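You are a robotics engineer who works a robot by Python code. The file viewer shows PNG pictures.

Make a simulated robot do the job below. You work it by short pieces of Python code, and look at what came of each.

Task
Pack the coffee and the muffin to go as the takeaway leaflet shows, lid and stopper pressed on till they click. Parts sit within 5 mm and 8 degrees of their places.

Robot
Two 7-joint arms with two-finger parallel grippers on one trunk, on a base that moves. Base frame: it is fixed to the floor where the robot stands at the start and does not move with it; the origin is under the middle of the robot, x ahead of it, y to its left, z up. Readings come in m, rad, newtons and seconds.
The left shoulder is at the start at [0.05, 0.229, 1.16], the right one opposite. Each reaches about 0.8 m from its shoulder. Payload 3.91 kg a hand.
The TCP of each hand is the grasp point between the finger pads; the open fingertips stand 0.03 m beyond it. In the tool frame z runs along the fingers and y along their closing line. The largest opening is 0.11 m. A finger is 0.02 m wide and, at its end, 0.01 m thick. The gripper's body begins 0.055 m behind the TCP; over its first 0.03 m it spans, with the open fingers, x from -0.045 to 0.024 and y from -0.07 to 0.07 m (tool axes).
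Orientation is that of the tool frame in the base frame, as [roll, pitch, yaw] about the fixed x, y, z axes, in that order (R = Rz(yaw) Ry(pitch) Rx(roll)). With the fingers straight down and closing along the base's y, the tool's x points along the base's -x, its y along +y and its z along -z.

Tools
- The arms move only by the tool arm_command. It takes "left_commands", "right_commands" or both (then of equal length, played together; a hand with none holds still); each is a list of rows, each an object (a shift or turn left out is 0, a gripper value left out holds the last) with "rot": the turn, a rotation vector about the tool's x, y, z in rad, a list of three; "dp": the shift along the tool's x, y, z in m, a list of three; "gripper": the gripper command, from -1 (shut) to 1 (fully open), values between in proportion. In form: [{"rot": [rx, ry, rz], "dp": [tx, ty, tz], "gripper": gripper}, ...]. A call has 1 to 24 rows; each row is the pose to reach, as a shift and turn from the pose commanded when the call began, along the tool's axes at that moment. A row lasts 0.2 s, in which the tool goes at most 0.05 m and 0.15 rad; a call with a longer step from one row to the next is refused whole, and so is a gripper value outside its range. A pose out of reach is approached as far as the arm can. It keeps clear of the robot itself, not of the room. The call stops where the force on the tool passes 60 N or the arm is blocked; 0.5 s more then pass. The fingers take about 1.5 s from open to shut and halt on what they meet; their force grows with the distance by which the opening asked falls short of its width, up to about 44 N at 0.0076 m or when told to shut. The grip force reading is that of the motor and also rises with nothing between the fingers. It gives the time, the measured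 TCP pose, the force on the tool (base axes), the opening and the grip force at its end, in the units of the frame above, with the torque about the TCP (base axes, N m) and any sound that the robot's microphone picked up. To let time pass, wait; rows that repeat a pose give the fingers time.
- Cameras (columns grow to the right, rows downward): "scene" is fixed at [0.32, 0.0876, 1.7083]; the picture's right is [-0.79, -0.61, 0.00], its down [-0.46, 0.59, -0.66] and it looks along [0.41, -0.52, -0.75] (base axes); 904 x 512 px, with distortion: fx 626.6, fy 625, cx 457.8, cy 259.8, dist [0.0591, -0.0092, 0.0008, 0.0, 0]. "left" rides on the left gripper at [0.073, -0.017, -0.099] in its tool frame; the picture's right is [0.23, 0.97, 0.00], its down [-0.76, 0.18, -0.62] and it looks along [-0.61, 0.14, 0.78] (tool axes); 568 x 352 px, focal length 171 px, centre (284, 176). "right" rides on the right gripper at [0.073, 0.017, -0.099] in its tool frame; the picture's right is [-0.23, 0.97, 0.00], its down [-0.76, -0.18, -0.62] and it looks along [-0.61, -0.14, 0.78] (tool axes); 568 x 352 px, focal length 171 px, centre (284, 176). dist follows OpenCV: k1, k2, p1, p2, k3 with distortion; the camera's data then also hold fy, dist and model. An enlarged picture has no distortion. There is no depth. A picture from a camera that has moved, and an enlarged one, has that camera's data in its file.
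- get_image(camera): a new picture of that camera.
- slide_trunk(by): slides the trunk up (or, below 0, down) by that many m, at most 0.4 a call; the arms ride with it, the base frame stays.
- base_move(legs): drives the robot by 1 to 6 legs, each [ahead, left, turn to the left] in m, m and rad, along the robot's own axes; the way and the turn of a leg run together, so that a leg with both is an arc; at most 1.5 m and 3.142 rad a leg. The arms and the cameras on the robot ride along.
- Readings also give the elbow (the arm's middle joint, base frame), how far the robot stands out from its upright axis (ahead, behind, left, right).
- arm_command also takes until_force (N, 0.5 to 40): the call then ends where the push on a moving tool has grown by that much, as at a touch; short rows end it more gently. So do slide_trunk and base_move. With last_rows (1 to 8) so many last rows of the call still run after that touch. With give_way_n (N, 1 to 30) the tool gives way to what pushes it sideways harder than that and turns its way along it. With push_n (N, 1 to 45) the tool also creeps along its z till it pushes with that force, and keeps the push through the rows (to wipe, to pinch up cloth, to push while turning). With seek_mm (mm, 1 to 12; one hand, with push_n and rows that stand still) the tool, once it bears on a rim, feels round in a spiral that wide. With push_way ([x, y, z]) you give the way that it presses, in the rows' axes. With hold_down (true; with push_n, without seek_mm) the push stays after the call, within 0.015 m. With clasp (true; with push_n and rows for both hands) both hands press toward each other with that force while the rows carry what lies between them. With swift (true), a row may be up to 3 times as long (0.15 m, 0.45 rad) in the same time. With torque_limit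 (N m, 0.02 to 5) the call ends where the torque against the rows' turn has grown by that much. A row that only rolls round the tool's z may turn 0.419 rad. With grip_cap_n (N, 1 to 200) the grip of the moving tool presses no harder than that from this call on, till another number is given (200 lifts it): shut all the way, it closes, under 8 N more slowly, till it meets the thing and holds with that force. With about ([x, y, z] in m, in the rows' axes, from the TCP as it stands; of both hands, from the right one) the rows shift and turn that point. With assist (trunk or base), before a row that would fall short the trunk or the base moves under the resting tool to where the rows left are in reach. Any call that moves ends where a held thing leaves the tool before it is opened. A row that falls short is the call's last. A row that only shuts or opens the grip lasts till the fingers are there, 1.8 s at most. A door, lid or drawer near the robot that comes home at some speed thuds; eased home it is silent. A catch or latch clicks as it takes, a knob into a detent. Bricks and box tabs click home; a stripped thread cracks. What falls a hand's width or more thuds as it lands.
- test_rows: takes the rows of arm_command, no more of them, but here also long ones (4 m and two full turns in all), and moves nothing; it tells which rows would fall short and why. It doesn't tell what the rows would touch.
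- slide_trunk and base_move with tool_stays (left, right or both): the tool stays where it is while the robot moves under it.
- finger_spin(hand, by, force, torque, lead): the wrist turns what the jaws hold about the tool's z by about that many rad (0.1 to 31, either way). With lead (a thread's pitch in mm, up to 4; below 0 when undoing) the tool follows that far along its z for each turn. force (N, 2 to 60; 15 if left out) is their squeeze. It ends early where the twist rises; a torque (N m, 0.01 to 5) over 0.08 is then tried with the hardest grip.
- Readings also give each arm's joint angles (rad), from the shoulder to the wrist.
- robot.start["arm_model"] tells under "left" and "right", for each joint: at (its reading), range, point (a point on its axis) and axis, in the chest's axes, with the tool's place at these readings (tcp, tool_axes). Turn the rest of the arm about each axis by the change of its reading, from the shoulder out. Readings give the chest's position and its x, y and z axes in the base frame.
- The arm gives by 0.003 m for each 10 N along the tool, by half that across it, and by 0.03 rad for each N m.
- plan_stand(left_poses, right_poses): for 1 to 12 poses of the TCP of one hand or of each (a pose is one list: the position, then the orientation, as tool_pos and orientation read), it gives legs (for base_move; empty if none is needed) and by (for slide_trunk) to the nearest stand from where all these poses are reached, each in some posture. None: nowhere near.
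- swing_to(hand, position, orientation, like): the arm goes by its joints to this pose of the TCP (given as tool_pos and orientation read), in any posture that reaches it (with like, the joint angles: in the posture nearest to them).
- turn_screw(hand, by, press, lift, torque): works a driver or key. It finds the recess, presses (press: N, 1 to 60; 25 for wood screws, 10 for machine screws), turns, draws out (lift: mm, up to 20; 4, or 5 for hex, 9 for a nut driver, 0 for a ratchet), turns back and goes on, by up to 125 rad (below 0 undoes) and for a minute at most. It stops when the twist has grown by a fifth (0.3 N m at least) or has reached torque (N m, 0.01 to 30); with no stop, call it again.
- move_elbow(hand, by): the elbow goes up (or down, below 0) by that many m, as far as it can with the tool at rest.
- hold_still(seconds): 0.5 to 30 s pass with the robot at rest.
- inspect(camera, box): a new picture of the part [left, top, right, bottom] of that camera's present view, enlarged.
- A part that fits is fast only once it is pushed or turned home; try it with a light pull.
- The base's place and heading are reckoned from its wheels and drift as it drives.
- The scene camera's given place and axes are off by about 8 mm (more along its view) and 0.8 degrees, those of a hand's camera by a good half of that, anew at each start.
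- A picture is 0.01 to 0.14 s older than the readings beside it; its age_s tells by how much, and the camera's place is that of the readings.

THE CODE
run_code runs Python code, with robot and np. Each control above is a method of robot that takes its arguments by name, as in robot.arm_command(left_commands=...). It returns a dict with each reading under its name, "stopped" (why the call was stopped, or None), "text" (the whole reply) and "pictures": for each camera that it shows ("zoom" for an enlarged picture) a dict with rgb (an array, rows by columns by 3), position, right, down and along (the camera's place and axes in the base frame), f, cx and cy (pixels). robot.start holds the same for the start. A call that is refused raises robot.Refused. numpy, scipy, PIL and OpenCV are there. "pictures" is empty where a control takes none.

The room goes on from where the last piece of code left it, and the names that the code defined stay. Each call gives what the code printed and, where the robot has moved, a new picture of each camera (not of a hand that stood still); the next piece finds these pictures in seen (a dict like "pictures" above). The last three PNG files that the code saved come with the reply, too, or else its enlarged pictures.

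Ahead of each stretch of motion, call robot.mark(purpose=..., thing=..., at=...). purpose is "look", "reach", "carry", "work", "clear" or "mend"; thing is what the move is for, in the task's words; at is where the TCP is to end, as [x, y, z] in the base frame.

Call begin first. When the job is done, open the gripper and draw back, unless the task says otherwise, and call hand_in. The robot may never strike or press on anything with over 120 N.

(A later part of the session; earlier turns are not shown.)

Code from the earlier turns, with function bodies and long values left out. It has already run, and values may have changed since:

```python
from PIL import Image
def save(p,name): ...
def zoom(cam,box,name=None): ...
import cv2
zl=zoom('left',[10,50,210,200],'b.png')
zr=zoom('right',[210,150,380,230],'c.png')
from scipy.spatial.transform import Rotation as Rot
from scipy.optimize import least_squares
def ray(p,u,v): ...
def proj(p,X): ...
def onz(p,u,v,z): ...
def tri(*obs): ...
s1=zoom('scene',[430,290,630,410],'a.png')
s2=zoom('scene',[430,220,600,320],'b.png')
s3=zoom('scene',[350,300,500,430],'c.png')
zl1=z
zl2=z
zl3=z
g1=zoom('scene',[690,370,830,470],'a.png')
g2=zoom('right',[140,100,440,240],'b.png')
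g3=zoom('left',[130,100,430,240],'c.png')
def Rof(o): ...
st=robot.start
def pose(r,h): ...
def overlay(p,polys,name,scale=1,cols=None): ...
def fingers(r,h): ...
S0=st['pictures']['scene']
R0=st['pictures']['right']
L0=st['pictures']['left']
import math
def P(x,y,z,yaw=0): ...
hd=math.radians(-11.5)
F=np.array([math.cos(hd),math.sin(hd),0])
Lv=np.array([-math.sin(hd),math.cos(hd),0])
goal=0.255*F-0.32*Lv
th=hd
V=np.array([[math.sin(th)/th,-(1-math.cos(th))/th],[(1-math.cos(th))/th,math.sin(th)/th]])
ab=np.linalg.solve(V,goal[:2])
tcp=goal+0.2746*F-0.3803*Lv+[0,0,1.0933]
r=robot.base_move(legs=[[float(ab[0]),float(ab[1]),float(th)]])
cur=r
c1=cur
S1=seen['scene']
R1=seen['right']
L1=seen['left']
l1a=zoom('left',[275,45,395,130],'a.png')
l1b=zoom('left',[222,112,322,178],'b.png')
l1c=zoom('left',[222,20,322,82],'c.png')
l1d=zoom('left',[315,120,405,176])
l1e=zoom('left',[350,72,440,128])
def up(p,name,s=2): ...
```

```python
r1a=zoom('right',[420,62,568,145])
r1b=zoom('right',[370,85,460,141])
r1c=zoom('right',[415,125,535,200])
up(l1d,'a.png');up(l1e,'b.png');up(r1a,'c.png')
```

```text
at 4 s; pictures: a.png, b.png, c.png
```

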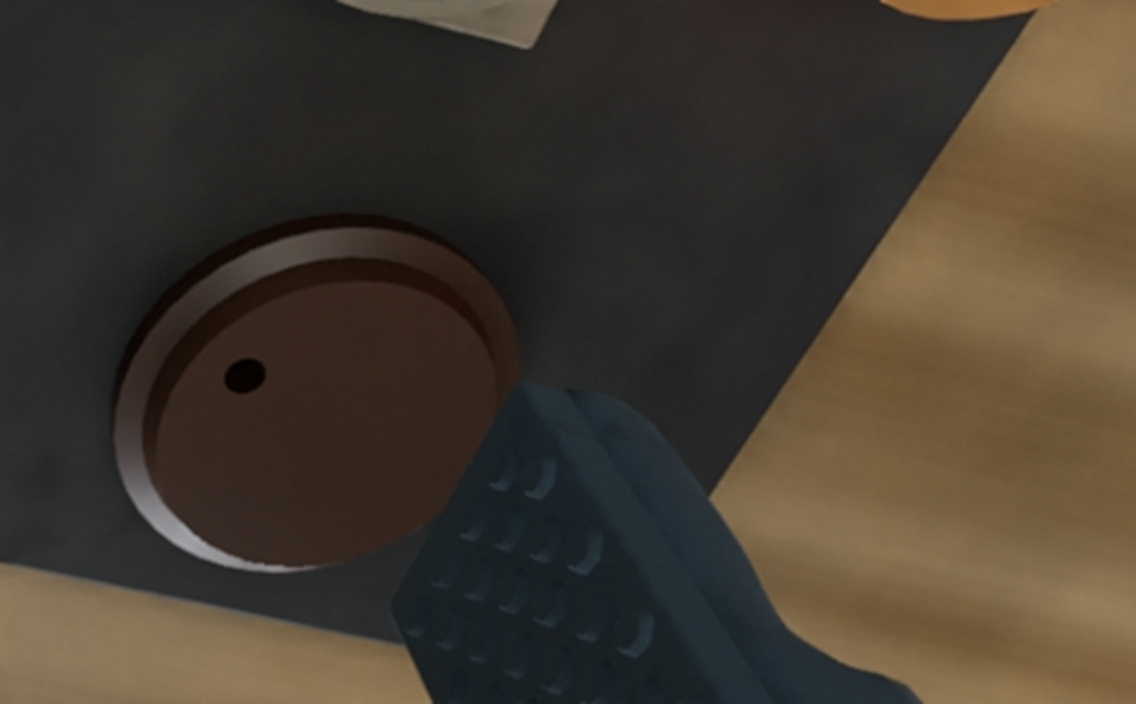

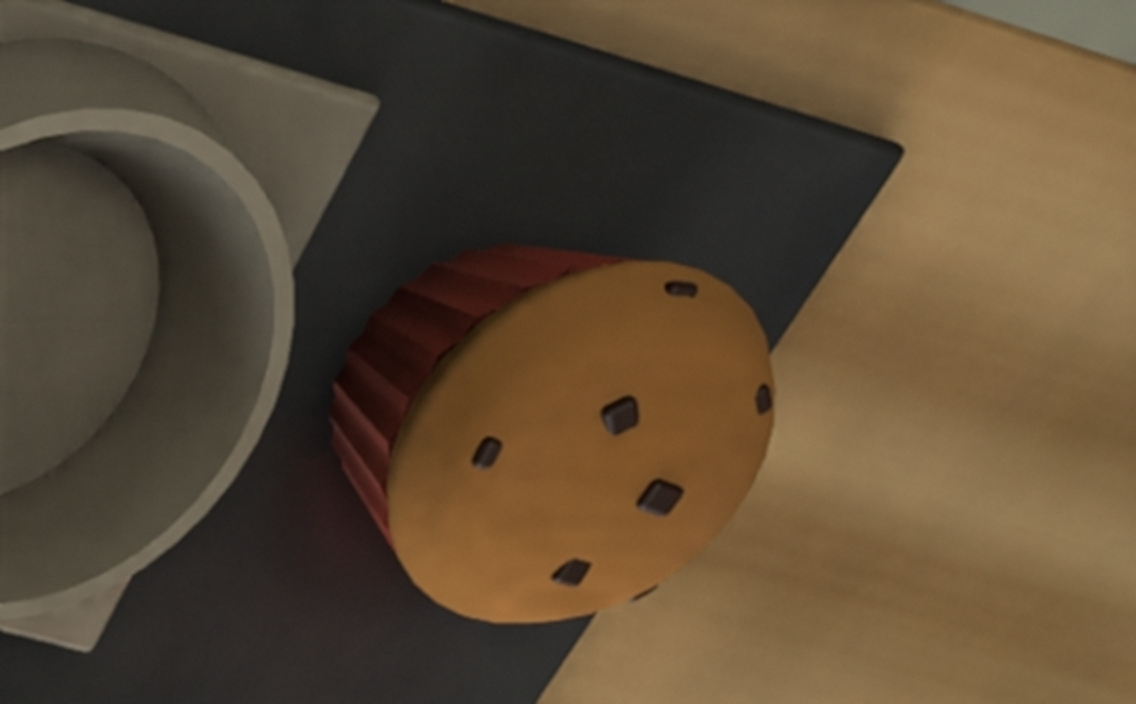

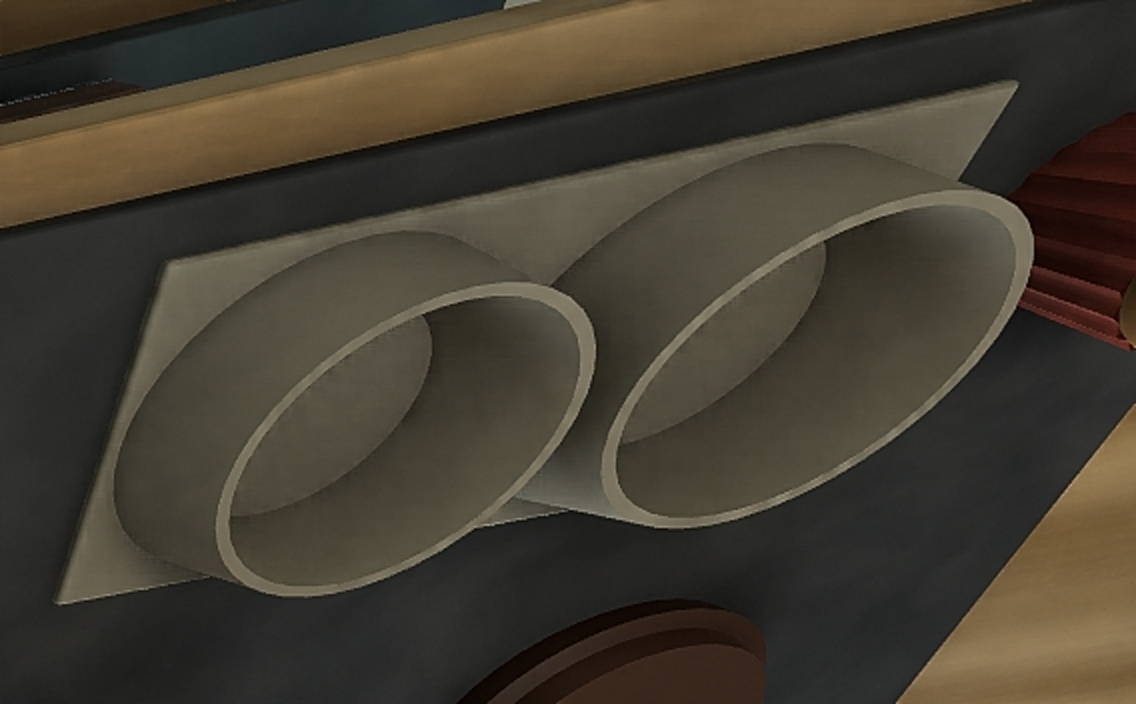

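```python
s4=zoom('scene',[400,365,560,460],'c.png')
up(r1b,'a.png');up(r1c,'b.png');save(s4,'c.png')
```

```text
at 4 s; pictures: a.png, b.png, c.png
```

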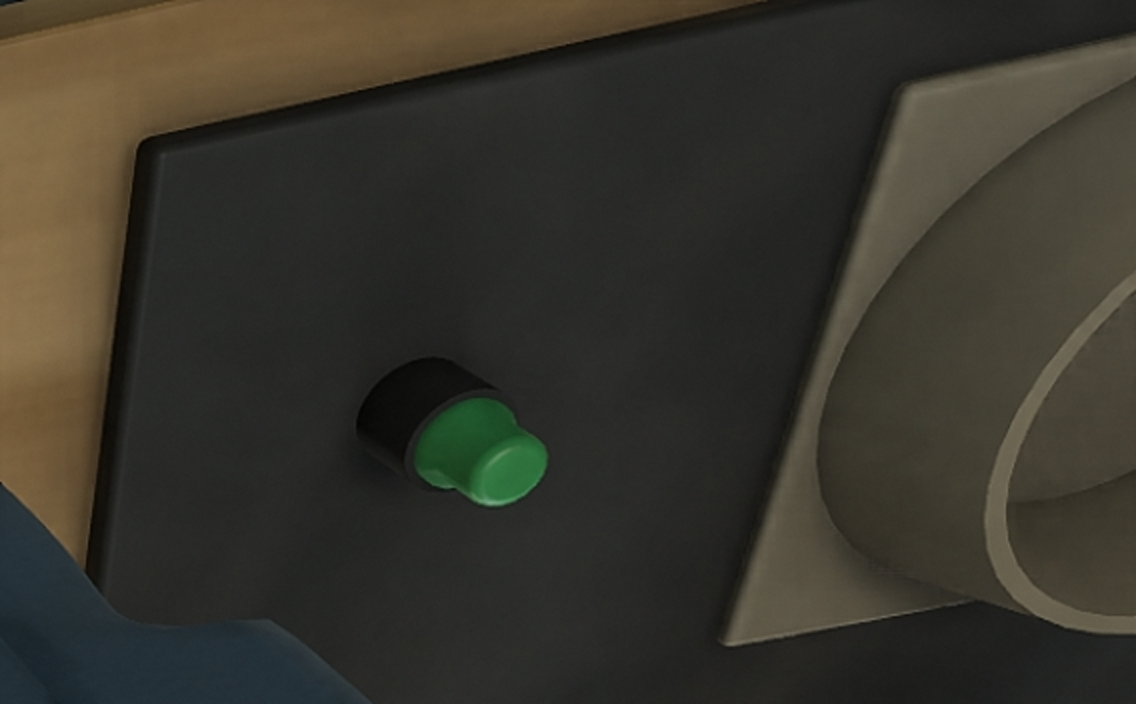

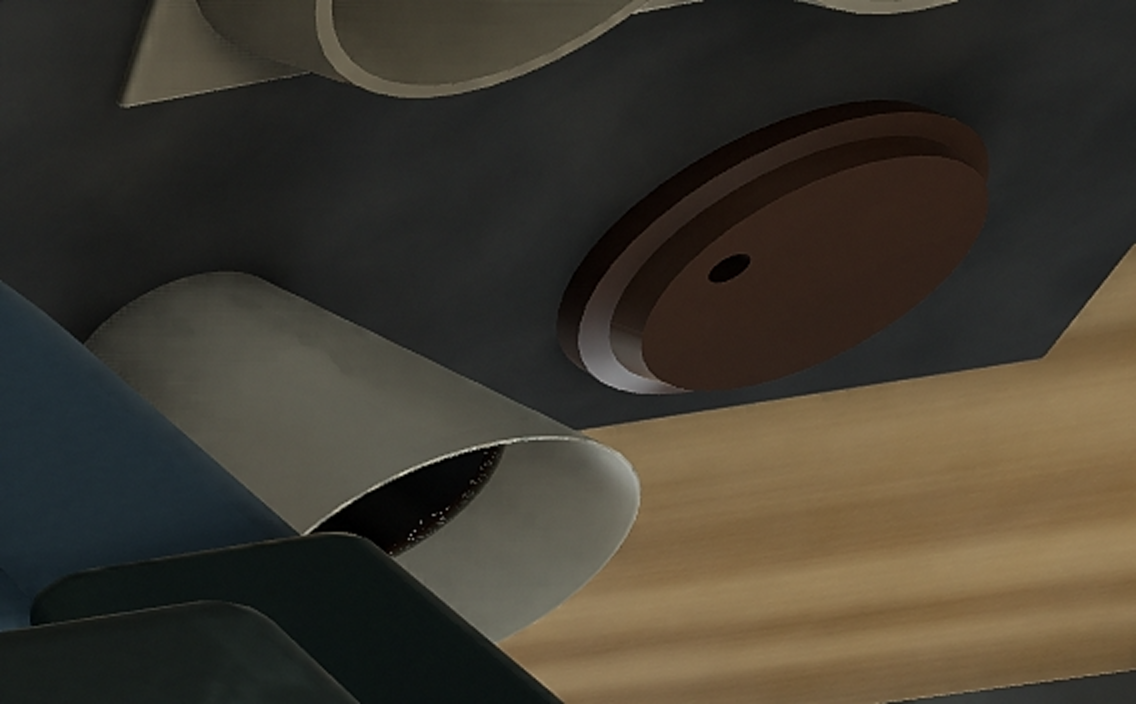

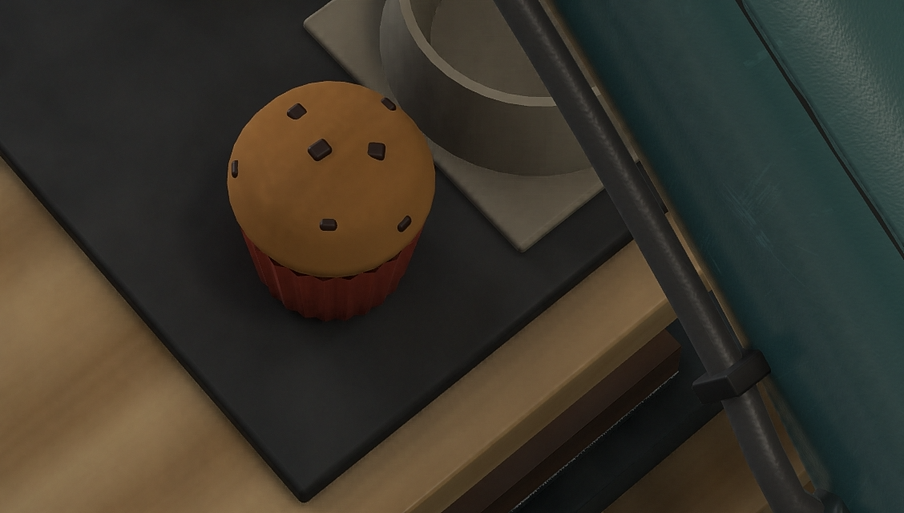

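```python
class BA:
    def __init__(s):
        s.v={};s.prior={};s.pts=[];s.circ=[];s.C={};s.P={};s.extra=[]
        for c,(a,b) in dict(scene=(.008,.014),left=(.004,.008),right=(.004,.008)).items():
            for i in range(6): s.add(f'{c}{i}',0,a if i<3 else b)
        for i,sg in enumerate((.005,.005,.01)): s.add(f'drift{i}',0,sg)
    def add(s,n,val,sig=None):
        if n not in s.v:
            s.v[n]=float(val)
            if sig: s.prior[n]=(float(val),sig)
    def tag(s,cam,view,*ps):
        for p in ps: p['cam']=cam;p['view']=view
        if cam!='scene':
            for i in range(6): s.add(f'{view}_{i}',0,.0005 if i<3 else .001)
    def fix(s,p,v=None):
        v=v or s.v
        c=p['cam'];d=np.array([v[f'{c}{i}'] for i in range(6)])
        if c!='scene' and f"{p['view']}_0" in v: d=d+np.array([v[f"{p['view']}_{i}"] for i in range(6)])
        M=np.array([p['right'],p['down'],p['along']]).T
        o=np.array(p['position'])+M@d[:3];M=M@Rot.from_rotvec(d[3:]).as_matrix()
        if c=='scene' or p['view'] in('L0','R0'):
            Rz=Rot.from_rotvec([0,0,v['drift2']]).as_matrix();c0=np.array([.18,-.36,0])
            o=Rz@(o-c0)+c0+[v['drift0'],v['drift1'],0];M=Rz@M
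        q=dict(p);q.update(position=o,right=M[:,0],down=M[:,1],along=M[:,2]);return q
    def point(s,name,init,keys=None):
        keys=keys or [name+'.x',name+'.y',name+'.z']
        for k,a in zip(keys,init): s.add(k,a,1.0)
        s.P[name]=keys
    def circle(s,name,init,keys):
        for k,a in zip(keys,init): s.add(k,a,1.0)
        s.C[name]=keys
    def get(s,n): return np.array([s.v[k] for k in (s.P.get(n) or s.C[n])])
    def res(s,v,detail=False):
        out=[];cache={};lab=[]
        def fx(p):
            if id(p) not in cache: cache[id(p)]=s.fix(p,v)
            return cache[id(p)]
        for p,n,uv,sg in s.pts:
            out.append((proj(fx(p),[v[k] for k in s.P[n]])[0]-uv)/sg);lab.append((p['view'],n))
        for p,n,uv,sg in s.circ:
            q=fx(p);x,y,z,r=[v[k] for k in s.C[n]]
            def rad(uv):
                d=q['along']+np.outer((uv[:,0]-q['cx'])/q['f'],q['right'])+np.outer((uv[:,1]-q['cy'])/q['f'],q['down'])
                X=q['position']+d*((z-q['position'][2])/d[:,2])[:,None]
                return np.hypot(X[:,0]-x,X[:,1]-y)
            r0=rad(uv);g=np.hypot(rad(uv+[1,0])-r0,rad(uv+[0,1])-r0)
            out.append((r0-r)/g/sg);lab.append((p['view'],n))
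        for f in s.extra: out.append(np.atleast_1d(f(v)));lab.append(('extra',''))
        if detail: return list(zip(lab,out))
        out.append(np.array([(v[k]-m)/sg for k,(m,sg) in s.prior.items()]))
        return np.concatenate(out)
    def solve(s,free=None):
        ks=free or list(s.v);x0=np.array([s.v[k] for k in ks])
        f=lambda x:s.res({**s.v,**dict(zip(ks,x))})
        r=least_squares(f,x0,x_scale=.001,loss='soft_l1',f_scale=2,max_nfev=25)
        s.v.update(dict(zip(ks,map(float,r.x))))
        cov=np.linalg.pinv(r.jac.T@r.jac);s.sd=dict(zip(ks,np.sqrt(np.diag(cov))))
        return r.cost
    def show(s,names=None):
        for n in names or list(s.P)+list(s.C):
            ks=s.P.get(n) or s.C[n]
            print(n,s.get(n),'+-',np.array([s.sd.get(k,0) for k in ks]))
    def cams(s):
        for c in('scene','left','right'): print(c,np.array([s.v[f'{c}{i}'] for i in range(6)]),np.array([s.sd.get(f'{c}{i}',0) for i in range(6)]))
        print('drift',[round(s.v[f'drift{i}'],4) for i in range(3)])
B=BA()
B.tag('scene','S',s1,s2,s3,s4,g1,S0,S1);B.tag('left','L0',zl,zl1,zl2,zl3,g3,L0);B.tag('right','R0',zr,g2,R0)
B.tag('left','L1',l1a,l1b,l1c,l1d,l1e,L1);B.tag('right','R1',r1a,r1b,r1c,R1)
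def h(*a): return (np.array(a,float)-.5)/2
def addpt(name,obs,keys=None,sg=1.0):
    if name not in B.P:
        X=tri(*[(B.fix(p),*uv) for p,uv in obs])[0] if len(obs)>1 else onz(B.fix(obs[0][0]),*obs[0][1],0.79)
        B.point(name,X,keys)
    for p,uv in obs: B.pts.append((p,name,np.array(uv,float),sg))
def k3(n,z): return [n+'.x',n+'.y',z]
addpt('tFR',[(s1,(644,238)),(l1a,h(237,76)),(l1c,h(829,387)),(r1a,h(166,263)),(r1b,h(903,87)),(zl2,(96,19)),(zr,(176,167))],k3('tFR','trayz'),1.3)
addpt('tFL',[(s4,(524,248)),(l1a,h(941,290)),(l1e,h(381,100)),(r1a,h(1018,81)),(zl2,(497,172)),(zr,(389,164))],k3('tFL','trayz'),1.3)
addpt('tBR',[(s1,(471,85)),(s2,(550,459)),(l1a,h(138,497)),(r1a,h(56,603)),(r1b,h(724,646))],k3('tBR','trayz'),1.3)
addpt('tBL',[(s1,(123,339)),(s4,(303,21)),(l1a,h(751,654)),(l1d,h(531,49))],k3('tBL','trayz'),1.3)
addpt('mFR',[(s1,(858,116)),(l1c,h(173,76)),(r1b,h(155,150)),(zl,(46,14)),(zr,(45,153))],k3('mFR','matz'),2)
addpt('mFL',[(s4,(303,494)),(l1e,h(905,151)),(zr,(500,146))],k3('mFL','matz'),2)
addpt('mBL',[(s3,(179,179)),(r1c,h(1045,356))],k3('mBL','matz'),1.5)
addpt('hole',[(s3,(501,102.5)),(s1,(58.5,154)),(l1d,h(245,376)),(r1c,h(729,268))],k3('hole','lidtop'),.7)
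addpt('stop',[(s1,(692,51)),(s2,(816,420)),(l1c,h(398,563)),(r1b,h(507,473)),(zl1,(124,131)),(zr,(104,219))],None,1.5)
for n,a,b in [('A',(620,414),(376,150)),('B',(660,497),(319,149)),('C',(487,452),(389,103)),('D',(571,572),(296,110)),('E',(681,288),(404,223)),('F',(764,399),(328,224))]:
    addpt('chip'+n,[(l1e,h(*a)),(s4,b)],None,1.3)
addpt('tabFR',[(S0,(751,232)),(R0,(100,177)),(R1,(219,122))],None,1)
def addc(name,p,uv,sg=1.0,two=False):
    uv=np.array(uv,float)
    if two: uv=(uv-.5)/2
    B.circ.append((p,name,uv,sg))
B.circle('pR',[.585,-.469,.837,.043],['pR.x','pR.y','p.z','p.ro'])
B.circle('pL',[.604,-.376,.837,.043],['pL.x','pL.y','p.z','p.ro'])
B.circle('cup',[.73,-.524,.89,.04],['cup.x','cup.y','cup.z','cup.r'])
B.circle('slv',[.717,-.64,.83,.04],['slv.x','slv.y','slv.z','slv.r'])
B.circle('lidT',[.756,-.378,.81,.035],['lid.x','lid.y','lidtop','lidT.r'])
addc('pR',s1,[(473,94),(375,172),(585,188),(487,267)]);addc('pL',s1,[(303,217),(196,308),(414,315),(307,404)])
addc('pR',l1a,[(395,187),(208,392),(545,350),(355,552)],two=1);addc('pL',l1a,[(760,295),(553,500),(885,425),(675,634)],two=1)
addc('pR',r1a,[(510,282),(217,525),(596,350),(303,597)],two=1);addc('pL',r1a,[(955,190),(602,470),(1034,250),(680,528)],two=1)
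addc('pR',zl2,[(125,89),(77,130),(264,207),(220,241)]);addc('pL',zl2,[(337,168),(285,210),(449,265),(402,301)])
addc('cup',s2,[(308,114),(191,200),(428,206),(312,293)]);addc('cup',l1b,[(765,345),(576,505),(952,497),(760,662)],two=1);addc('cup',zl3,[(255,207),(214,235),(412,305),(370,332)]);addc('cup',r1c,[(548,436),(640,492),(570,595)],two=1)
addc('slv',s2,[(510,57),(406,132),(626,143),(520,220)]);addc('slv',l1b,[(272,148),(121,285),(477,325),(325,469)],two=1);addc('slv',zl3,[(83,80),(42,108),(246,188),(207,214)])
addc('lidT',s3,[(449,49),(363,120),(532,117),(446,188)]);addc('lidT',l1d,[(360,281),(156,455),(496,385),(290,567)],two=1);addc('lidT',r1c,[(925,155),(642,350),(989,200),(705,390)],two=1)
import time;t0=time.time()
print(B.solve(),time.time()-t0);B.cams();B.show()
for lab,r_ in B.res(B.v,True):
    if np.abs(r_).max()>2: print(lab,r_)
```

```text
23.71566258497402 5.530676364898682
scene [ 0.0019 -0.0084 -0.0053 -0.011  -0.0007 -0.0005] [0.0043 0.0044 0.0054 0.0029 0.0041 0.0042]
left [-0.0076  0.002  -0.0008 -0.0058 -0.0071  0.0002] [0.0035 0.003  0.0031 0.0028 0.0033 0.0039]
right [0.0012 0.0021 0.0051 0.0002 0.0004 0.0039] [0.0033 0.0031 0.0032 0.0027 0.0033 0.004 ]
drift [-0.0014, 0.0015, -0.0014]
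tFR [ 0.5219 -0.5003  0.8161] +- [0.0033 0.0036 0.0049]
tFL [ 0.5615 -0.3167  0.8161] +- [0.0037 0.0044 0.0049]
tBR [ 0.6184 -0.5213  0.8161] +- [0.0037 0.0037 0.0049]
tBL [ 0.6583 -0.3371  0.8161] +- [0.0041 0.0045 0.0049]
mFR [ 0.4839 -0.6085  0.8116] +- [0.0032 0.0034 0.0049]
mFL [ 0.5675 -0.221   0.8116] +- [0.0039 0.005  0.0049]
mBL [ 0.819  -0.2748  0.8116] +- [0.0052 0.0051 0.0049]
hole [ 0.7262 -0.3822  0.8288] +- [0.0044 0.0044 0.0048]
stop [ 0.5467 -0.5725  0.8429] +- [0.0033 0.0035 0.0047]
chipA [ 0.5954 -0.2904  0.8734] +- [0.0038 0.0046 0.0045]
chipB [ 0.6072 -0.2799  0.8759] +- [0.0039 0.0047 0.0045]
chipC [ 0.603  -0.3064  0.869 ] +- [0.0038 0.0045 0.0046]
chipD [ 0.6208 -0.2869  0.8729] +- [0.0039 0.0047 0.0045]
chipE [ 0.5793 -0.2822  0.8623] +- [0.0038 0.0046 0.0046]
chipF [ 0.5935 -0.2661  0.8695] +- [0.0038 0.0047 0.0045]
tabFR [ 0.3882 -0.9558  0.8006] +- [0.0039 0.0062 0.0069]
pR [ 0.5801 -0.4635  0.849   0.0408] +- [0.0035 0.0038 0.0047 0.0004]
pL [ 0.5997 -0.374   0.849   0.0408] +- [0.0037 0.0042 0.0047 0.0004]
cup [ 0.7118 -0.5019  0.9048  0.0398] +- [0.0041 0.0039 0.0043 0.0004]
slv [ 0.693  -0.6056  0.8589  0.0396] +- [0.0041 0.0037 0.0047 0.0004]
lidT [ 0.7394 -0.362   0.8288  0.036 ] +- [0.0045 0.0045 0.0048 0.0003]
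at 4 s; pictures: none, as the robot has not moved
```

```python
fr1=zoom('right',[160,140,260,202]);fr2=zoom('right',[325,112,425,174])
fl1=zoom('left',[150,110,250,172]);fl2=zoom('left',[315,140,415,202])
def mont(ps,name,s=1,cols=2):
    ims=[cv2.resize(np.asarray(p['rgb']).astype(np.uint8),None,fx=s,fy=s,interpolation=cv2.INTER_CUBIC) for p in ps]
    rows=[np.hstack(ims[i:i+cols]) for i in range(0,len(ims),cols)]
    Image.fromarray(np.vstack(rows)).save(name)
def gam(p,g=.65):
    q=dict(p);q['rgb']=(255*(np.asarray(p['rgb'])/255.)**g);return q
mont([gam(p) for p in (fr1,fr2,fl1,fl2)],'a.png')
sr=zoom('right',[100,190,450,280]);sl=zoom('left',[130,180,460,270])
up(gam(sr),'b.png');up(gam(sl),'c.png')
```

```text
at 4 s; pictures: a.png, b.png, c.png
```

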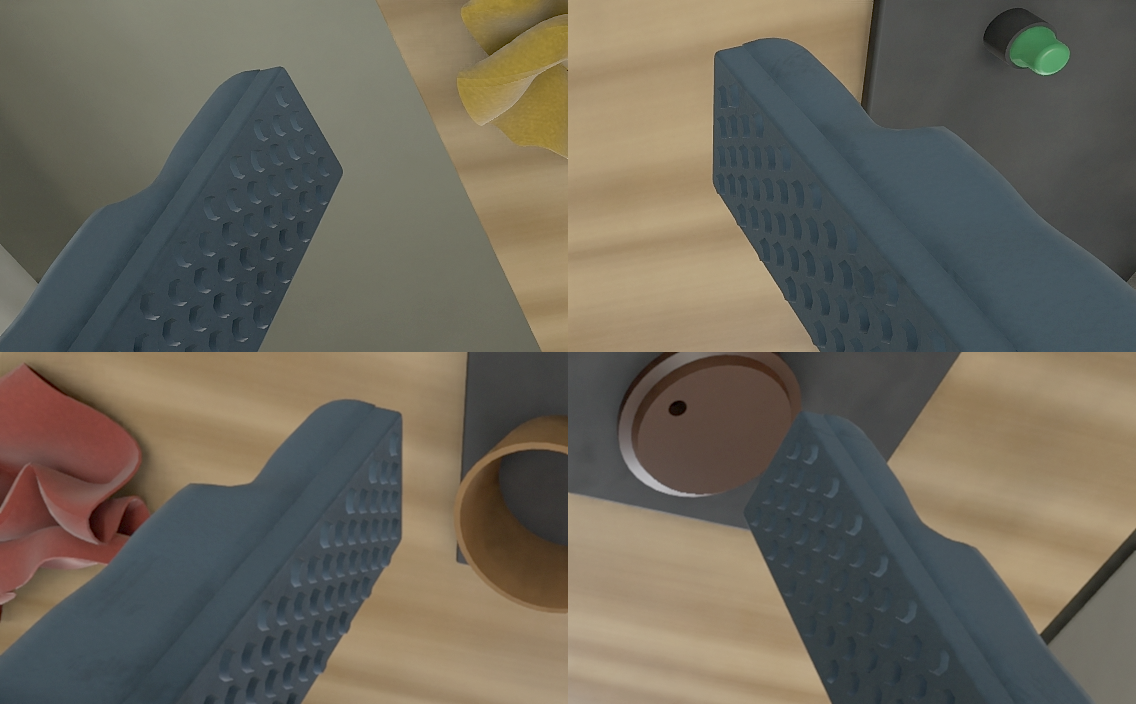

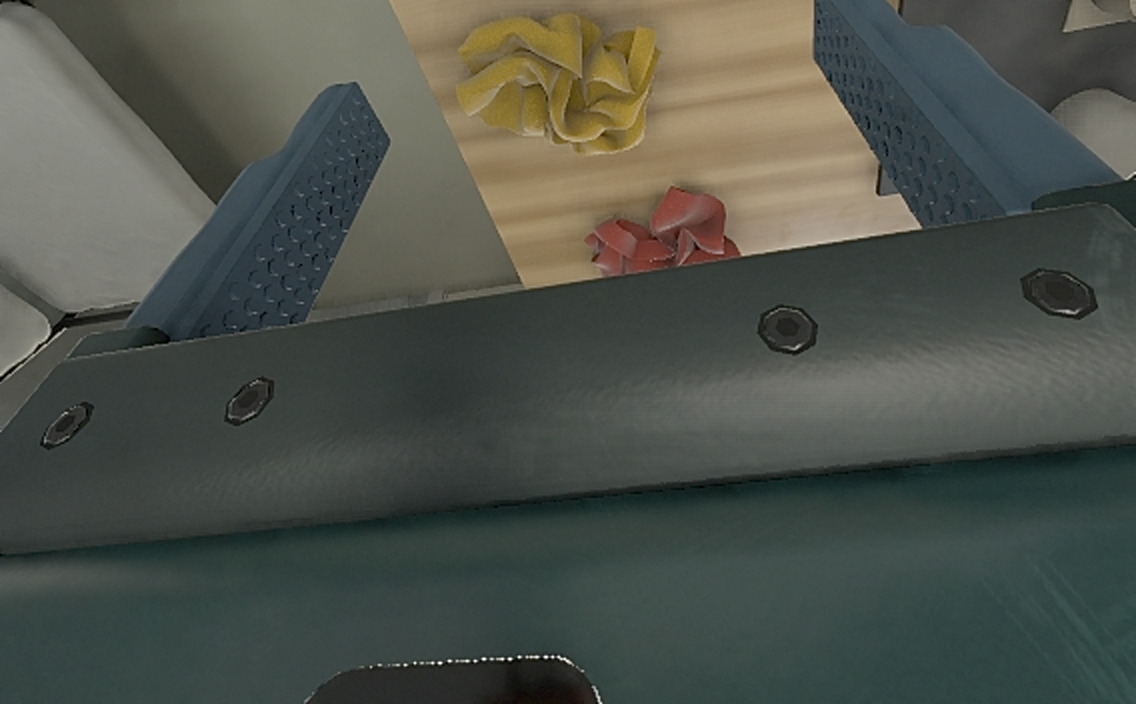

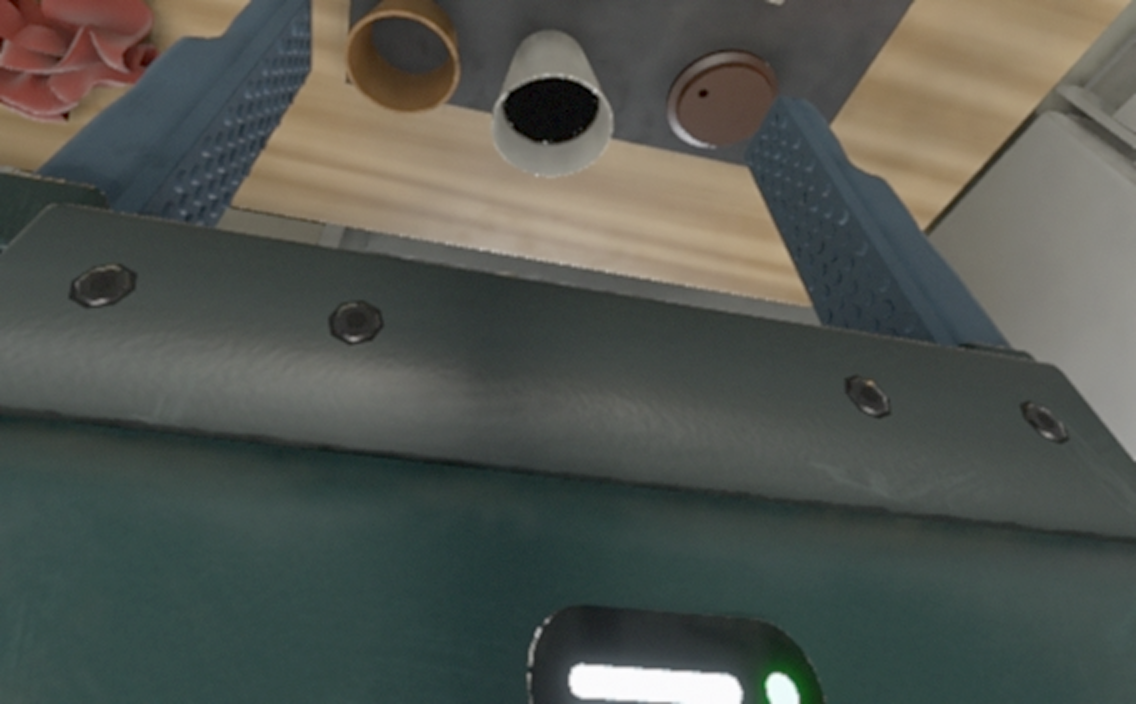

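```python
def toolcam(p,r,hand):
    t,R=pose(r,hand);q=dict(p)
    q.update(position=R.T@(np.array(p['position'])-t),right=R.T@p['right'],down=R.T@p['down'],along=R.T@p['along'],cam=hand,view='tool')
    return q
for p,r_,hn in[(L0,st,'left'),(L1,c1,'left'),(fl1,c1,'left'),(R0,st,'right'),(R1,c1,'right'),(fr1,c1,'right')]:
    q=toolcam(p,r_,hn);print(q['position'],q['right'],q['along'])
B.add('fa',.009,.001);B.add('fb',0,.001);B.add('fc',.03,.002)
B.add('sx',.024,.001);B.add('sz',-.065,.01);B.add('sy1',.03,.02);B.add('sy2',.055,.02)
def tobs(p,r,hand,uv,fn,sg=1.):
    q=toolcam(p,r,hand);uv=np.array(uv,float)
    B.extra.append(lambda v:(proj(B.fix(q,v),fn(v))[0]-uv)/sg)
def tip(sx,sy,w): return lambda v:[sx*v['fa'],sy*(w/2+v['fb']),v['fc']]
def scr(sy,k): return lambda v:[v['sx'],sy*v[k],v['sz']]
w=.11
for p,hn,sy,a,b in[(fr1,'right',-1,(281,66),(344,172)),(fr2,'right',1,(147,51),(144,183)),(fl1,'left',-1,(402,59),(402,189)),(fl2,'left',1,(237,58),(175,162))]:
    tobs(p,c1,hn,a,tip(1,sy,w),1.5);tobs(p,c1,hn,b,tip(-1,sy,w),1.5)
for p,hn,uvs in[(sr,'right',[(66,425),(248,400),(787,329),(1060,294)]),(sl,'left',[(102,285),(355,322),(869,397),(1046,422)])]:
    for uv,(sy,k) in zip(uvs,[(-1,'sy2'),(-1,'sy1'),(1,'sy1'),(1,'sy2')]): tobs(p,c1,hn,h(*uv),scr(sy,k),.6)
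print(B.solve());B.cams();B.show(['pR','pL','cup','slv','lidT','hole','stop','mFR'])
print({k:(round(B.v[k],4),round(B.sd[k],4)) for k in('fa','fb','fc','sx','sz','sy1','sy2')})
for lab,r_ in B.res(B.v,True):
    if np.abs(r_).max()>2 or lab[0]=='extra': print(lab,r_)
```

```text
[ 0.0721 -0.0177 -0.0974] [ 0.2265  0.974  -0.001 ] [-0.6057  0.1417  0.7829]
[ 0.0722 -0.0176 -0.0983] [0.2266 0.974  0.0002] [-0.6065  0.141   0.7825]
[ 0.0722 -0.0176 -0.0983] [0.2266 0.974  0.0002] [-0.6065  0.141   0.7825]
[ 0.0722  0.018  -0.1005] [-0.2293  0.9734  0.0001] [-0.6067 -0.1429  0.782 ]
[ 0.0747  0.0161 -0.0983] [-0.2274  0.9738  0.0009] [-0.6067 -0.1425  0.782 ]
[ 0.0747  0.0161 -0.0983] [-0.2274  0.9738  0.0009] [-0.6067 -0.1425  0.782 ]
32.079520229832625
scene [-0.0016 -0.0034 -0.0061 -0.0095 -0.0031 -0.0043] [0.0029 0.0032 0.0025 0.0028 0.0028 0.0022]
left [-0.0031  0.0025  0.001  -0.0055 -0.0042 -0.0039] [0.0002 0.0011 0.0023 0.0023 0.0013 0.0011]
right [ 0.0049  0.0025  0.008  -0.0005  0.0044  0.0001] [0.0002 0.0011 0.0022 0.0022 0.0012 0.0011]
drift [-0.0027, 0.0001, -0.0009]
pR [ 0.5814 -0.459   0.8477  0.0408] +- [0.0017 0.0007 0.003  0.0002]
pL [ 0.6005 -0.3694  0.8477  0.0408] +- [0.0017 0.001  0.003  0.0002]
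cup [ 0.7133 -0.4967  0.9036  0.0398] +- [0.002  0.0007 0.0029 0.0002]
slv [ 0.6951 -0.6005  0.8578  0.0396] +- [0.002  0.0007 0.003  0.0002]
lidT [ 0.7401 -0.3567  0.8277  0.036 ] +- [0.0022 0.0011 0.0031 0.0002]
hole [ 0.727  -0.3769  0.8277] +- [0.0021 0.001  0.0031]
stop [ 0.5486 -0.5683  0.8417] +- [0.0016 0.0006 0.003 ]
mFR [ 0.486  -0.6046  0.8105] +- [0.0015 0.0007 0.0031]
{'fa': (0.01, np.float64(0.0002)), 'fb': (0.0019, np.float64(0.0009)), 'fc': (0.0299, np.float64(0.0018)), 'sx': (0.0235, np.float64(0.0005)), 'sz': (-0.0656, np.float64(0.0019)), 'sy1': (0.0259, np.float64(0.0005)), 'sy2': (0.0471, np.float64(0.0008))}
('extra', '') [ 0.0859 -0.415 ]
('extra', '') [-0.7231  0.2828]
('extra', '') [-0.1196  0.2474]
('extra', '') [0.6992 1.8916]
('extra', '') [ 0.2894 -0.0965]
('extra', '') [ 0.1692 -0.649 ]
('extra', '') [-1.3312 -0.2074]
('extra', '') [ 0.5879 -0.5418]
('extra', '') [-0.2622 -0.1821]
('extra', '') [0.2108 0.4717]
('extra', '') [0.4428 0.031 ]
('extra', '') [-0.4245 -0.8625]
('extra', '') [-0.0369  0.0481]
('extra', '') [0.2203 0.018 ]
('extra', '') [-0.1428 -0.0306]
('extra', '') [0.1495 0.7026]
at 4 s; pictures: none, as the robot has not moved
```

```python
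def nomcam(hand):
    s=1 if hand=='left' else -1
    a=math.radians(13.16);t=math.radians(38.54)
    right=np.array([s*math.sin(a),math.cos(a),0]);along=np.array([-math.sin(t)*math.cos(a),s*math.sin(t)*math.sin(a),math.cos(t)])
    return np.array([.073,-s*.017,-.099]),np.array([right,np.cross(along,right),along]).T
print(nomcam('left'),nomcam('right'))
def toolcam(p,r,hand):
    o,M=nomcam(hand);q=dict(p);q.update(position=o,right=M[:,0],down=M[:,1],along=M[:,2],cam=hand,view='tool');return q
def campose(p,hand):
    o,M=nomcam(hand);W=np.array([p['right'],p['down'],p['along']]).T
    R=Rot.from_matrix(W@M.T).as_matrix();return np.array(p['position'])-R@o,R
for p,hn in[(L0,'left'),(L1,'left'),(R0,'right'),(R1,'right')]:
    t,R=campose(p,hn);print(t,Rot.from_matrix(R).as_euler('xyz'))
B.extra=[]
for p,hn,sy,a,b in[(fr1,'right',-1,(281,66),(344,172)),(fr2,'right',1,(147,51),(144,183)),(fl1,'left',-1,(402,59),(402,189)),(fl2,'left',1,(237,58),(175,162))]:
    tobs(p,c1,hn,a,tip(1,sy,w),1.5);tobs(p,c1,hn,b,tip(-1,sy,w),1.5)
for p,hn,uvs in[(sr,'right',[(66,425),(248,400),(787,329),(1060,294)]),(sl,'left',[(102,285),(355,322),(869,397),(1046,422)])]:
    for uv,(sy,k) in zip(uvs,[(-1,'sy2'),(-1,'sy1'),(1,'sy1'),(1,'sy2')]): tobs(p,c1,hn,h(*uv),scr(sy,k),.6)
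B.circle('cupB',[0,0,0,.028],['cup.x','cup.y','matz','cupB.r'])
B.circle('slvB',[0,0,0,.035],['slv.x','slv.y','matz','slvB.r'])
B.circle('slvI',[0,0,0,.037],['slv.x','slv.y','slv.z','slvI.r'])
B.circle('lidB',[0,0,0,.043],['lid.x','lid.y','matz','lidB.r'])
B.circle('lidM',[0,0,.817,.043],['lid.x','lid.y','lidM.z','lidM.r'])
B.circle('lidN',[0,0,.821,.038],['lid.x','lid.y','lidN.z','lidN.r'])
B.circle('pRi',[0,0,0,.038],['pR.x','pR.y','p.z','p.ri']);B.circle('pLi',[0,0,0,.038],['pL.x','pL.y','p.z','p.ri'])
B.circle('pRb',[0,0,.814,.03],['pR.x','pR.y','p.zb','p.rb']);B.circle('pLb',[0,0,.814,.03],['pL.x','pL.y','p.zb','p.rb'])
B.circle('cof',[0,0,.885,.036],['cup.x','cup.y','cof.z','cof.r'])
addc('cupB',s2,[(302,430),(250,416),(355,413)]);addc('cupB',l1b,[(757,209),(690,231),(825,233)],two=1);addc('cupB',r1c,[(222,271),(130,305)],two=1)
addc('slvB',s2,[(510,287),(455,271),(570,266)]);addc('slvB',l1b,[(315,98),(400,124),(455,187)],two=1)
addc('slvI',s2,[(510,62),(412,132),(620,143),(520,214)]);addc('slvI',l1b,[(272,161),(132,285),(464,325),(325,460)],two=1)
addc('lidB',s3,[(447,224),(400,214),(500,211)]);addc('lidB',l1d,[(345,213),(230,242)],two=1);addc('lidB',r1c,[(878,100),(556,325),(700,160)],two=1)
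addc('lidM',s3,[(446,215),(350,135),(549,132)]);addc('lidM',l1d,[(350,227),(114,440),(280,572)],two=1);addc('lidM',r1c,[(900,112),(579,345),(650,394)],two=1)
addc('lidN',s3,[(446,201),(362,127)]);addc('lidN',l1d,[(350,257),(143,440)],two=1);addc('lidN',r1c,[(900,136),(610,338)],two=1)
addc('pRi',s1,[(473,99),(382,172),(578,188),(487,260)]);addc('pLi',s1,[(303,223),(204,308),(406,315),(307,396)])
addc('pRi',l1a,[(395,203),(222,392),(531,350),(355,538)],two=1);addc('pLi',l1a,[(760,310),(567,500),(870,425),(675,621)],two=1)
addc('pRb',s1,[(467,160),(548,222)]);addc('pLb',s1,[(299,284),(381,355)]);addc('pRb',l1a,[(245,365),(477,332),(350,474)],two=1);addc('pLb',l1a,[(797,412),(660,555)],two=1);addc('pRb',r1a,[(432,348),(330,484)],two=1);addc('pLb',r1a,[(827,258),(730,385)],two=1)
addc('cof',s2,[(305,181),(240,203),(375,204)]);addc('cof',l1b,[(758,568),(606,435),(915,430)],two=1)
print(B.solve());B.cams();B.show()
print({k:(round(B.v[k],4),round(B.sd[k],4)) for k in('fa','fb','fc','sx','sz','sy1','sy2')})
for lab,r_ in B.res(B.v,True):
    if np.abs(r_).max()>2: print(lab,r_)
```

```text
(array([ 0.073, -0.017, -0.099]), array([[ 0.2277, -0.7616, -0.6067],
       [ 0.9737,  0.1781,  0.1419],
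       [ 0.    , -0.6231,  0.7822]])) (array([ 0.073,  0.017, -0.099]), array([[-0.2277, -0.7616, -0.6067],
       [ 0.9737, -0.1781, -0.1419],
       [ 0.    , -0.6231,  0.7822]]))
[ 0.4104 -0.0722  1.1266] [ 3.1415 -0.0004 -3.1411]
[ 0.5716 -0.5101  1.1271] [3.1413 0.0005 2.9429]
[ 0.2754 -0.3795  1.0948] [-3.141   0.0002  3.1416]
[ 0.3767 -0.7851  1.094 ] [-3.1401 -0.      2.9422]
49.72502654693665
scene [-0.002  -0.0047 -0.0066 -0.0101 -0.0025 -0.0033] [0.0026 0.0027 0.0024 0.0023 0.0024 0.002 ]
left [-0.0039  0.0027  0.0022 -0.0041 -0.0047 -0.0028] [0.0002 0.0011 0.0023 0.0021 0.0013 0.001 ]
right [ 0.0036  0.0012  0.008  -0.0006  0.003   0.0002] [0.0002 0.0011 0.0022 0.002  0.0012 0.0011]
drift [-0.0032, 0.0022, -0.001]
tFR [ 0.5236 -0.4965  0.812 ] +- [0.0015 0.0007 0.003 ]
tFL [ 0.5626 -0.3119  0.812 ] +- [0.0016 0.0011 0.003 ]
tBR [ 0.6206 -0.5171  0.812 ] +- [0.0018 0.0007 0.003 ]
tBL [ 0.6599 -0.332   0.812 ] +- [0.0019 0.0011 0.003 ]
mFR [ 0.4858 -0.6052  0.8082] +- [0.0015 0.0007 0.0031]
mFL [ 0.5682 -0.2158  0.8082] +- [0.0017 0.0015 0.0031]
mBL [ 0.8206 -0.269   0.8082] +- [0.0025 0.0014 0.0031]
hole [ 0.7282 -0.377   0.8247] +- [0.002 0.001 0.003]
stop [ 0.5488 -0.5689  0.8389] +- [0.0016 0.0006 0.003 ]
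chipA [ 0.5966 -0.2853  0.8697] +- [0.0017 0.0012 0.0029]
chipB [ 0.6084 -0.2747  0.8722] +- [0.0017 0.0012 0.0029]
chipC [ 0.6042 -0.3013  0.8652] +- [0.0017 0.0012 0.003 ]
chipD [ 0.622  -0.2817  0.8691] +- [0.0017 0.0012 0.003 ]
chipE [ 0.5804 -0.2771  0.8585] +- [0.0016 0.0012 0.003 ]
chipF [ 0.5945 -0.2609  0.8657] +- [0.0017 0.0013 0.003 ]
tabFR [ 0.3913 -0.9538  0.797 ] +- [0.0021 0.0046 0.0055]
pR [ 0.5819 -0.4593  0.845   0.0409] +- [0.0016 0.0007 0.0029 0.0002]
pL [ 0.6012 -0.3693  0.845   0.0409] +- [0.0017 0.0009 0.0029 0.0002]
cup [ 0.7143 -0.4972  0.901   0.0399] +- [0.002  0.0007 0.0028 0.0002]
slv [ 0.696  -0.6016  0.8549  0.0398] +- [0.002  0.0007 0.003  0.0002]
lidT [ 0.7412 -0.3567  0.8247  0.0361] +- [0.0021 0.001  0.003  0.0002]
cupB [ 0.7143 -0.4972  0.8082  0.0267] +- [0.002  0.0007 0.0031 0.0004]
slvB [ 0.696  -0.6016  0.8082  0.0321] +- [0.002  0.0007 0.0031 0.0005]
slvI [ 0.696  -0.6016  0.8549  0.0372] +- [0.002  0.0007 0.003  0.0002]
lidB [ 0.7412 -0.3567  0.8082  0.0433] +- [0.0021 0.001  0.0031 0.0003]
lidM [ 0.7412 -0.3567  0.8157  0.0436] +- [0.0021 0.001  0.0031 0.0002]
lidN [ 0.7412 -0.3567  0.8176  0.0378] +- [0.0021 0.001  0.0031 0.0004]
pRi [ 0.5819 -0.4593  0.845   0.0379] +- [0.0016 0.0007 0.0029 0.0002]
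pLi [ 0.6012 -0.3693  0.845   0.0379] +- [0.0017 0.0009 0.0029 0.0002]
pRb [ 0.5819 -0.4593  0.8126  0.0307] +- [0.0016 0.0007 0.0031 0.0003]
pLb [ 0.6012 -0.3693  0.8126  0.0307] +- [0.0017 0.0009 0.0031 0.0003]
cof [ 0.7143 -0.4972  0.8715  0.0346] +- [0.002  0.0007 0.003  0.0004]
{'fa': (0.0099, np.float64(0.0002)), 'fb': (0.0017, np.float64(0.0009)), 'fc': (0.0295, np.float64(0.0018)), 'sx': (0.0234, np.float64(0.0005)), 'sz': (-0.0656, np.float64(0.0019)), 'sy1': (0.0258, np.float64(0.0005)), 'sy2': (0.047, np.float64(0.0008))}
('R1', 'pLb') [ 0.4885 -2.1152]
('S', 'cof') [ 0.7062 -3.3933  0.2498]
at 4 s; pictures: none, as the robot has not moved
```

```python
from scipy.interpolate import PchipInterpolator,CubicSpline
def Rdown(psi): return Rof([math.pi,0,math.pi+hd+math.radians(psi)])
def fl(f,l,z): return f*F+l*Lv+np.array([0,0,z])
def here(hand):
    p=robot.get_image(camera=hand)['pictures'][hand];return campose(p,hand)
def gcmd(w): return float(np.clip(2*w/.11-1,-1,1))
def bez(P,n=400):
    P=np.array(P,float);k=len(P)-1;s=np.linspace(0,1,n)[:,None]
    return sum(math.comb(k,i)*s**i*(1-s)**(k-i)*P[i] for i in range(k+1))
def rounded(P,rad=.03):
    P=[np.array(p,float) for p in P];out=[P[0][None]]
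    for i in range(1,len(P)-1):
        a,b,c=P[i-1],P[i],P[i+1];r_=rad[i-1] if hasattr(rad,'__len__') else rad
        la,lc=np.linalg.norm(a-b),np.linalg.norm(c-b)
        ra=min(r_,la*(.999 if i==1 else .499));rc=min(r_,lc*(.999 if i==len(P)-2 else .499))
        out.append(bez([b+(a-b)/la*ra,b,b+(c-b)/lc*rc],40))
    out.append(P[-1][None]);return np.vstack(out)
def ease(n,ramp=.3):
    t=np.linspace(0,1,1001);v=np.minimum(1,np.minimum(t,1-t)/ramp);v=np.sin(v*np.pi/2);s=np.cumsum(v);s/=s[-1]
    return np.interp(np.arange(1,n+1)/n,t,s)
def rows(start,path,Rend=None,n=10,grip=None,g0=None,rspan=(0,1),gspan=(0,1),ramp=.3):
    t,R=start;path=np.array(path);d=np.r_[0,np.cumsum(np.linalg.norm(np.diff(path,axis=0),axis=1))]
    rv=Rot.from_matrix(R.T@Rend).as_rotvec() if Rend is not None else np.zeros(3);out=[]
    for s in ease(n,ramp):
        X=np.array([np.interp(s*d[-1],d,path[:,i]) for i in range(3)])
        a=np.clip((s-rspan[0])/(rspan[1]-rspan[0]),0,1)
        row={'dp':[float(x) for x in R.T@(X-t)],'rot':[float(x) for x in rv*a]}
        if grip is not None:
            b=np.clip((s-gspan[0])/(gspan[1]-gspan[0]),0,1)
            row['gripper']=float(grip if g0 is None else g0+(grip-g0)*b)
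        out.append(row)
    D=np.diff(np.array([[0]*6]+[r['dp']+r['rot'] for r in out]),axis=0)
    print('max step',round(np.linalg.norm(D[:,:3],axis=1).max(),4),round(np.linalg.norm(D[:,3:],axis=1).max(),3))
    return out
def brief(r,hands=('left','right')):
    print('stopped:',r['stopped'])
    for line in r['text'].split('\n'):
        if line.startswith(('trunk','robot x','stands','chest a')): continue
        if line.startswith(('left_','right_')) and not line.startswith(tuple(hands)): continue
        print(line)
hr=here('right');hl=here('left');print(hr[0],hl[0])
slv=B.get('slv');tr=np.array([slv[0],slv[1],.925]);tl=fl(.73,.02,1.0)
RR=rows(hr,bez([hr[0],[tr[0]-.02,tr[1]-.02,1.04],tr]),Rdown(-45),14,grip=gcmd(.098))
LL=rows(hl,bez([hl[0],fl(.70,-.1,1.11),tl]),Rdown(30),14)
print(robot.test_rows(left_commands=LL,right_commands=RR)['text'])
```

```text
[ 0.3767 -0.7851  1.094 ] [ 0.5716 -0.5101  1.1271]
max step 0.0386 0.072
max step 0.0401 0.048
every row is in reach
at 4 s; pictures: scene
```

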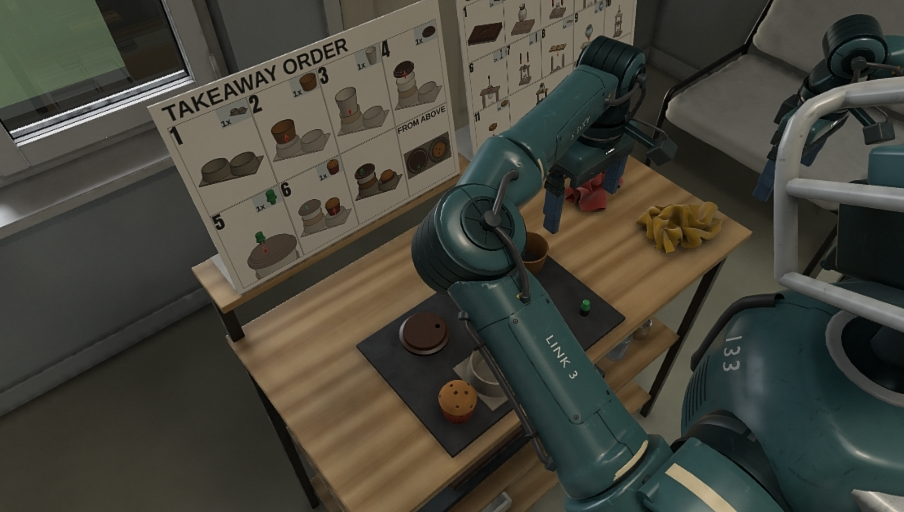

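```python
def L(a): return [float(x) for x in a]
robot.mark(purpose="reach",thing="cup sleeve",at=L([slv[0],slv[1],.868]))
r=robot.arm_command(left_commands=LL,right_commands=RR);brief(r);c2=r
hr=here('right');hl=here('left');print(hr[0]-tr,hl[0]-tl,Rot.from_matrix(hr[1]@Rdown(-45).T).as_rotvec())
```

```text
stopped: None
t: 8.6
left_tool_pos: [0.7188, -0.1262, 0.9992]
left_orientation: [3.139, 0.0, -2.82]
left_force: [-0.6, 0.8, -0.1]
left_moment: [0.01, 0.03, -0.01]
left_width: 0.1098
left_finger_force: 0.0
left_joint angles: [1.929, 1.018, -1.96, 1.651, -1.391, 1.477, -2.033]
left_elbow: [0.495, 0.0732, 1.2135]
right_tool_pos: [0.6962, -0.6009, 0.9247]
right_orientation: [3.138, 0.003, 2.154]
right_force: [0.6, -0.6, 0.1]
right_moment: [0.0, -0.01, -0.01]
right_width: 0.0981
right_finger_force: 0.1
right_joint angles: [1.555, 0.452, -1.693, 1.299, -1.552, 1.44, -1.508]
right_elbow: [0.4426, -0.7653, 1.1527]
left joints allow a turn about the tool's z of: [0.873, -5.061]
right joints allow a turn about the tool's z of: [4.538, -1.396]
chest position: [0.1834, -0.3586, 1.1601]
[ 0.0004  0.0005 -0.0004] [ 0.0004 -0.0013 -0.0009] [-0.0005 -0.0033  0.0024]
at 9 s; pictures: scene, right, left
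```

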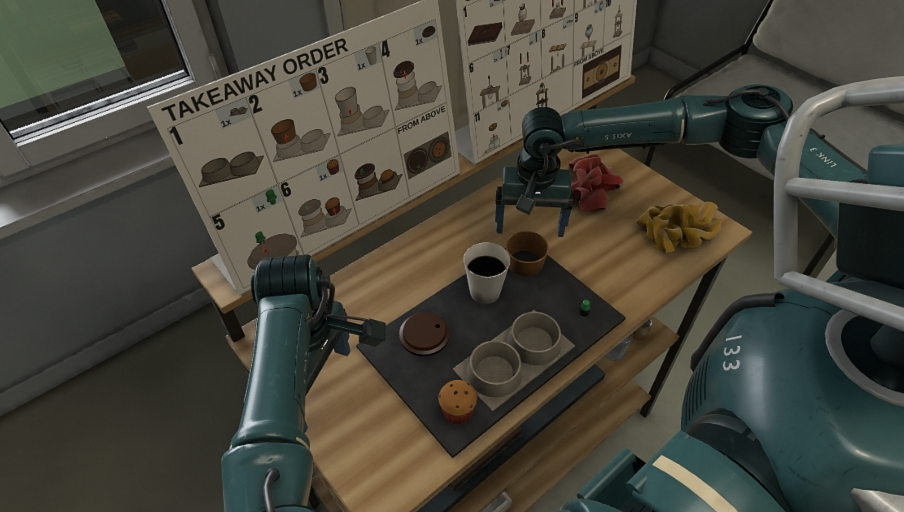

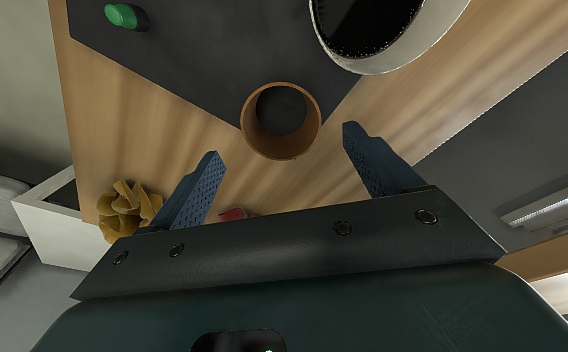

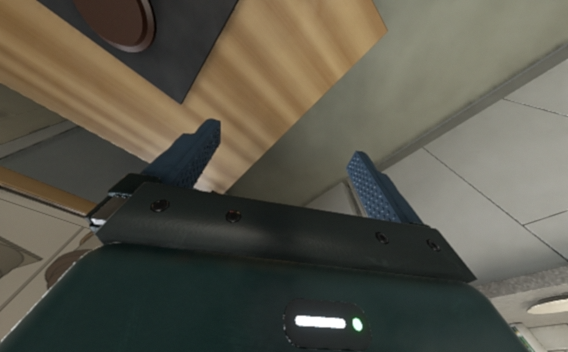

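```python
def ring(c,n=72,a0=0,a1=360):
    a=np.radians(np.linspace(a0,a1,n));return np.c_[c[0]+c[3]*np.cos(a),c[1]+c[3]*np.sin(a),np.full(n,c[2])]
r2a=zoom('right',[195,70,365,175]);r2b=zoom('right',[295,0,480,90]);r2c=zoom('right',[55,0,165,65])
l2a=zoom('left',[55,0,245,115])
s5=zoom('scene',[480,160,600,250])
B.tag('right','R2',r2a,r2b,r2c);B.tag('left','L2',l2a);B.tag('scene','S',s5)
def ov(p,names,fn,s=2): overlay(B.fix(p),[ring(B.get(n)) if n in B.C else B.get(n)[None] for n in names],fn,s)
ov(r2a,['slv','slvB'],'a.png');ov(r2b,['cup','cof'],'b.png');ov(l2a,['lidT','lidM','mBL'],'c.png')
```

```text
at 9 s; pictures: a.png, b.png, c.png
```

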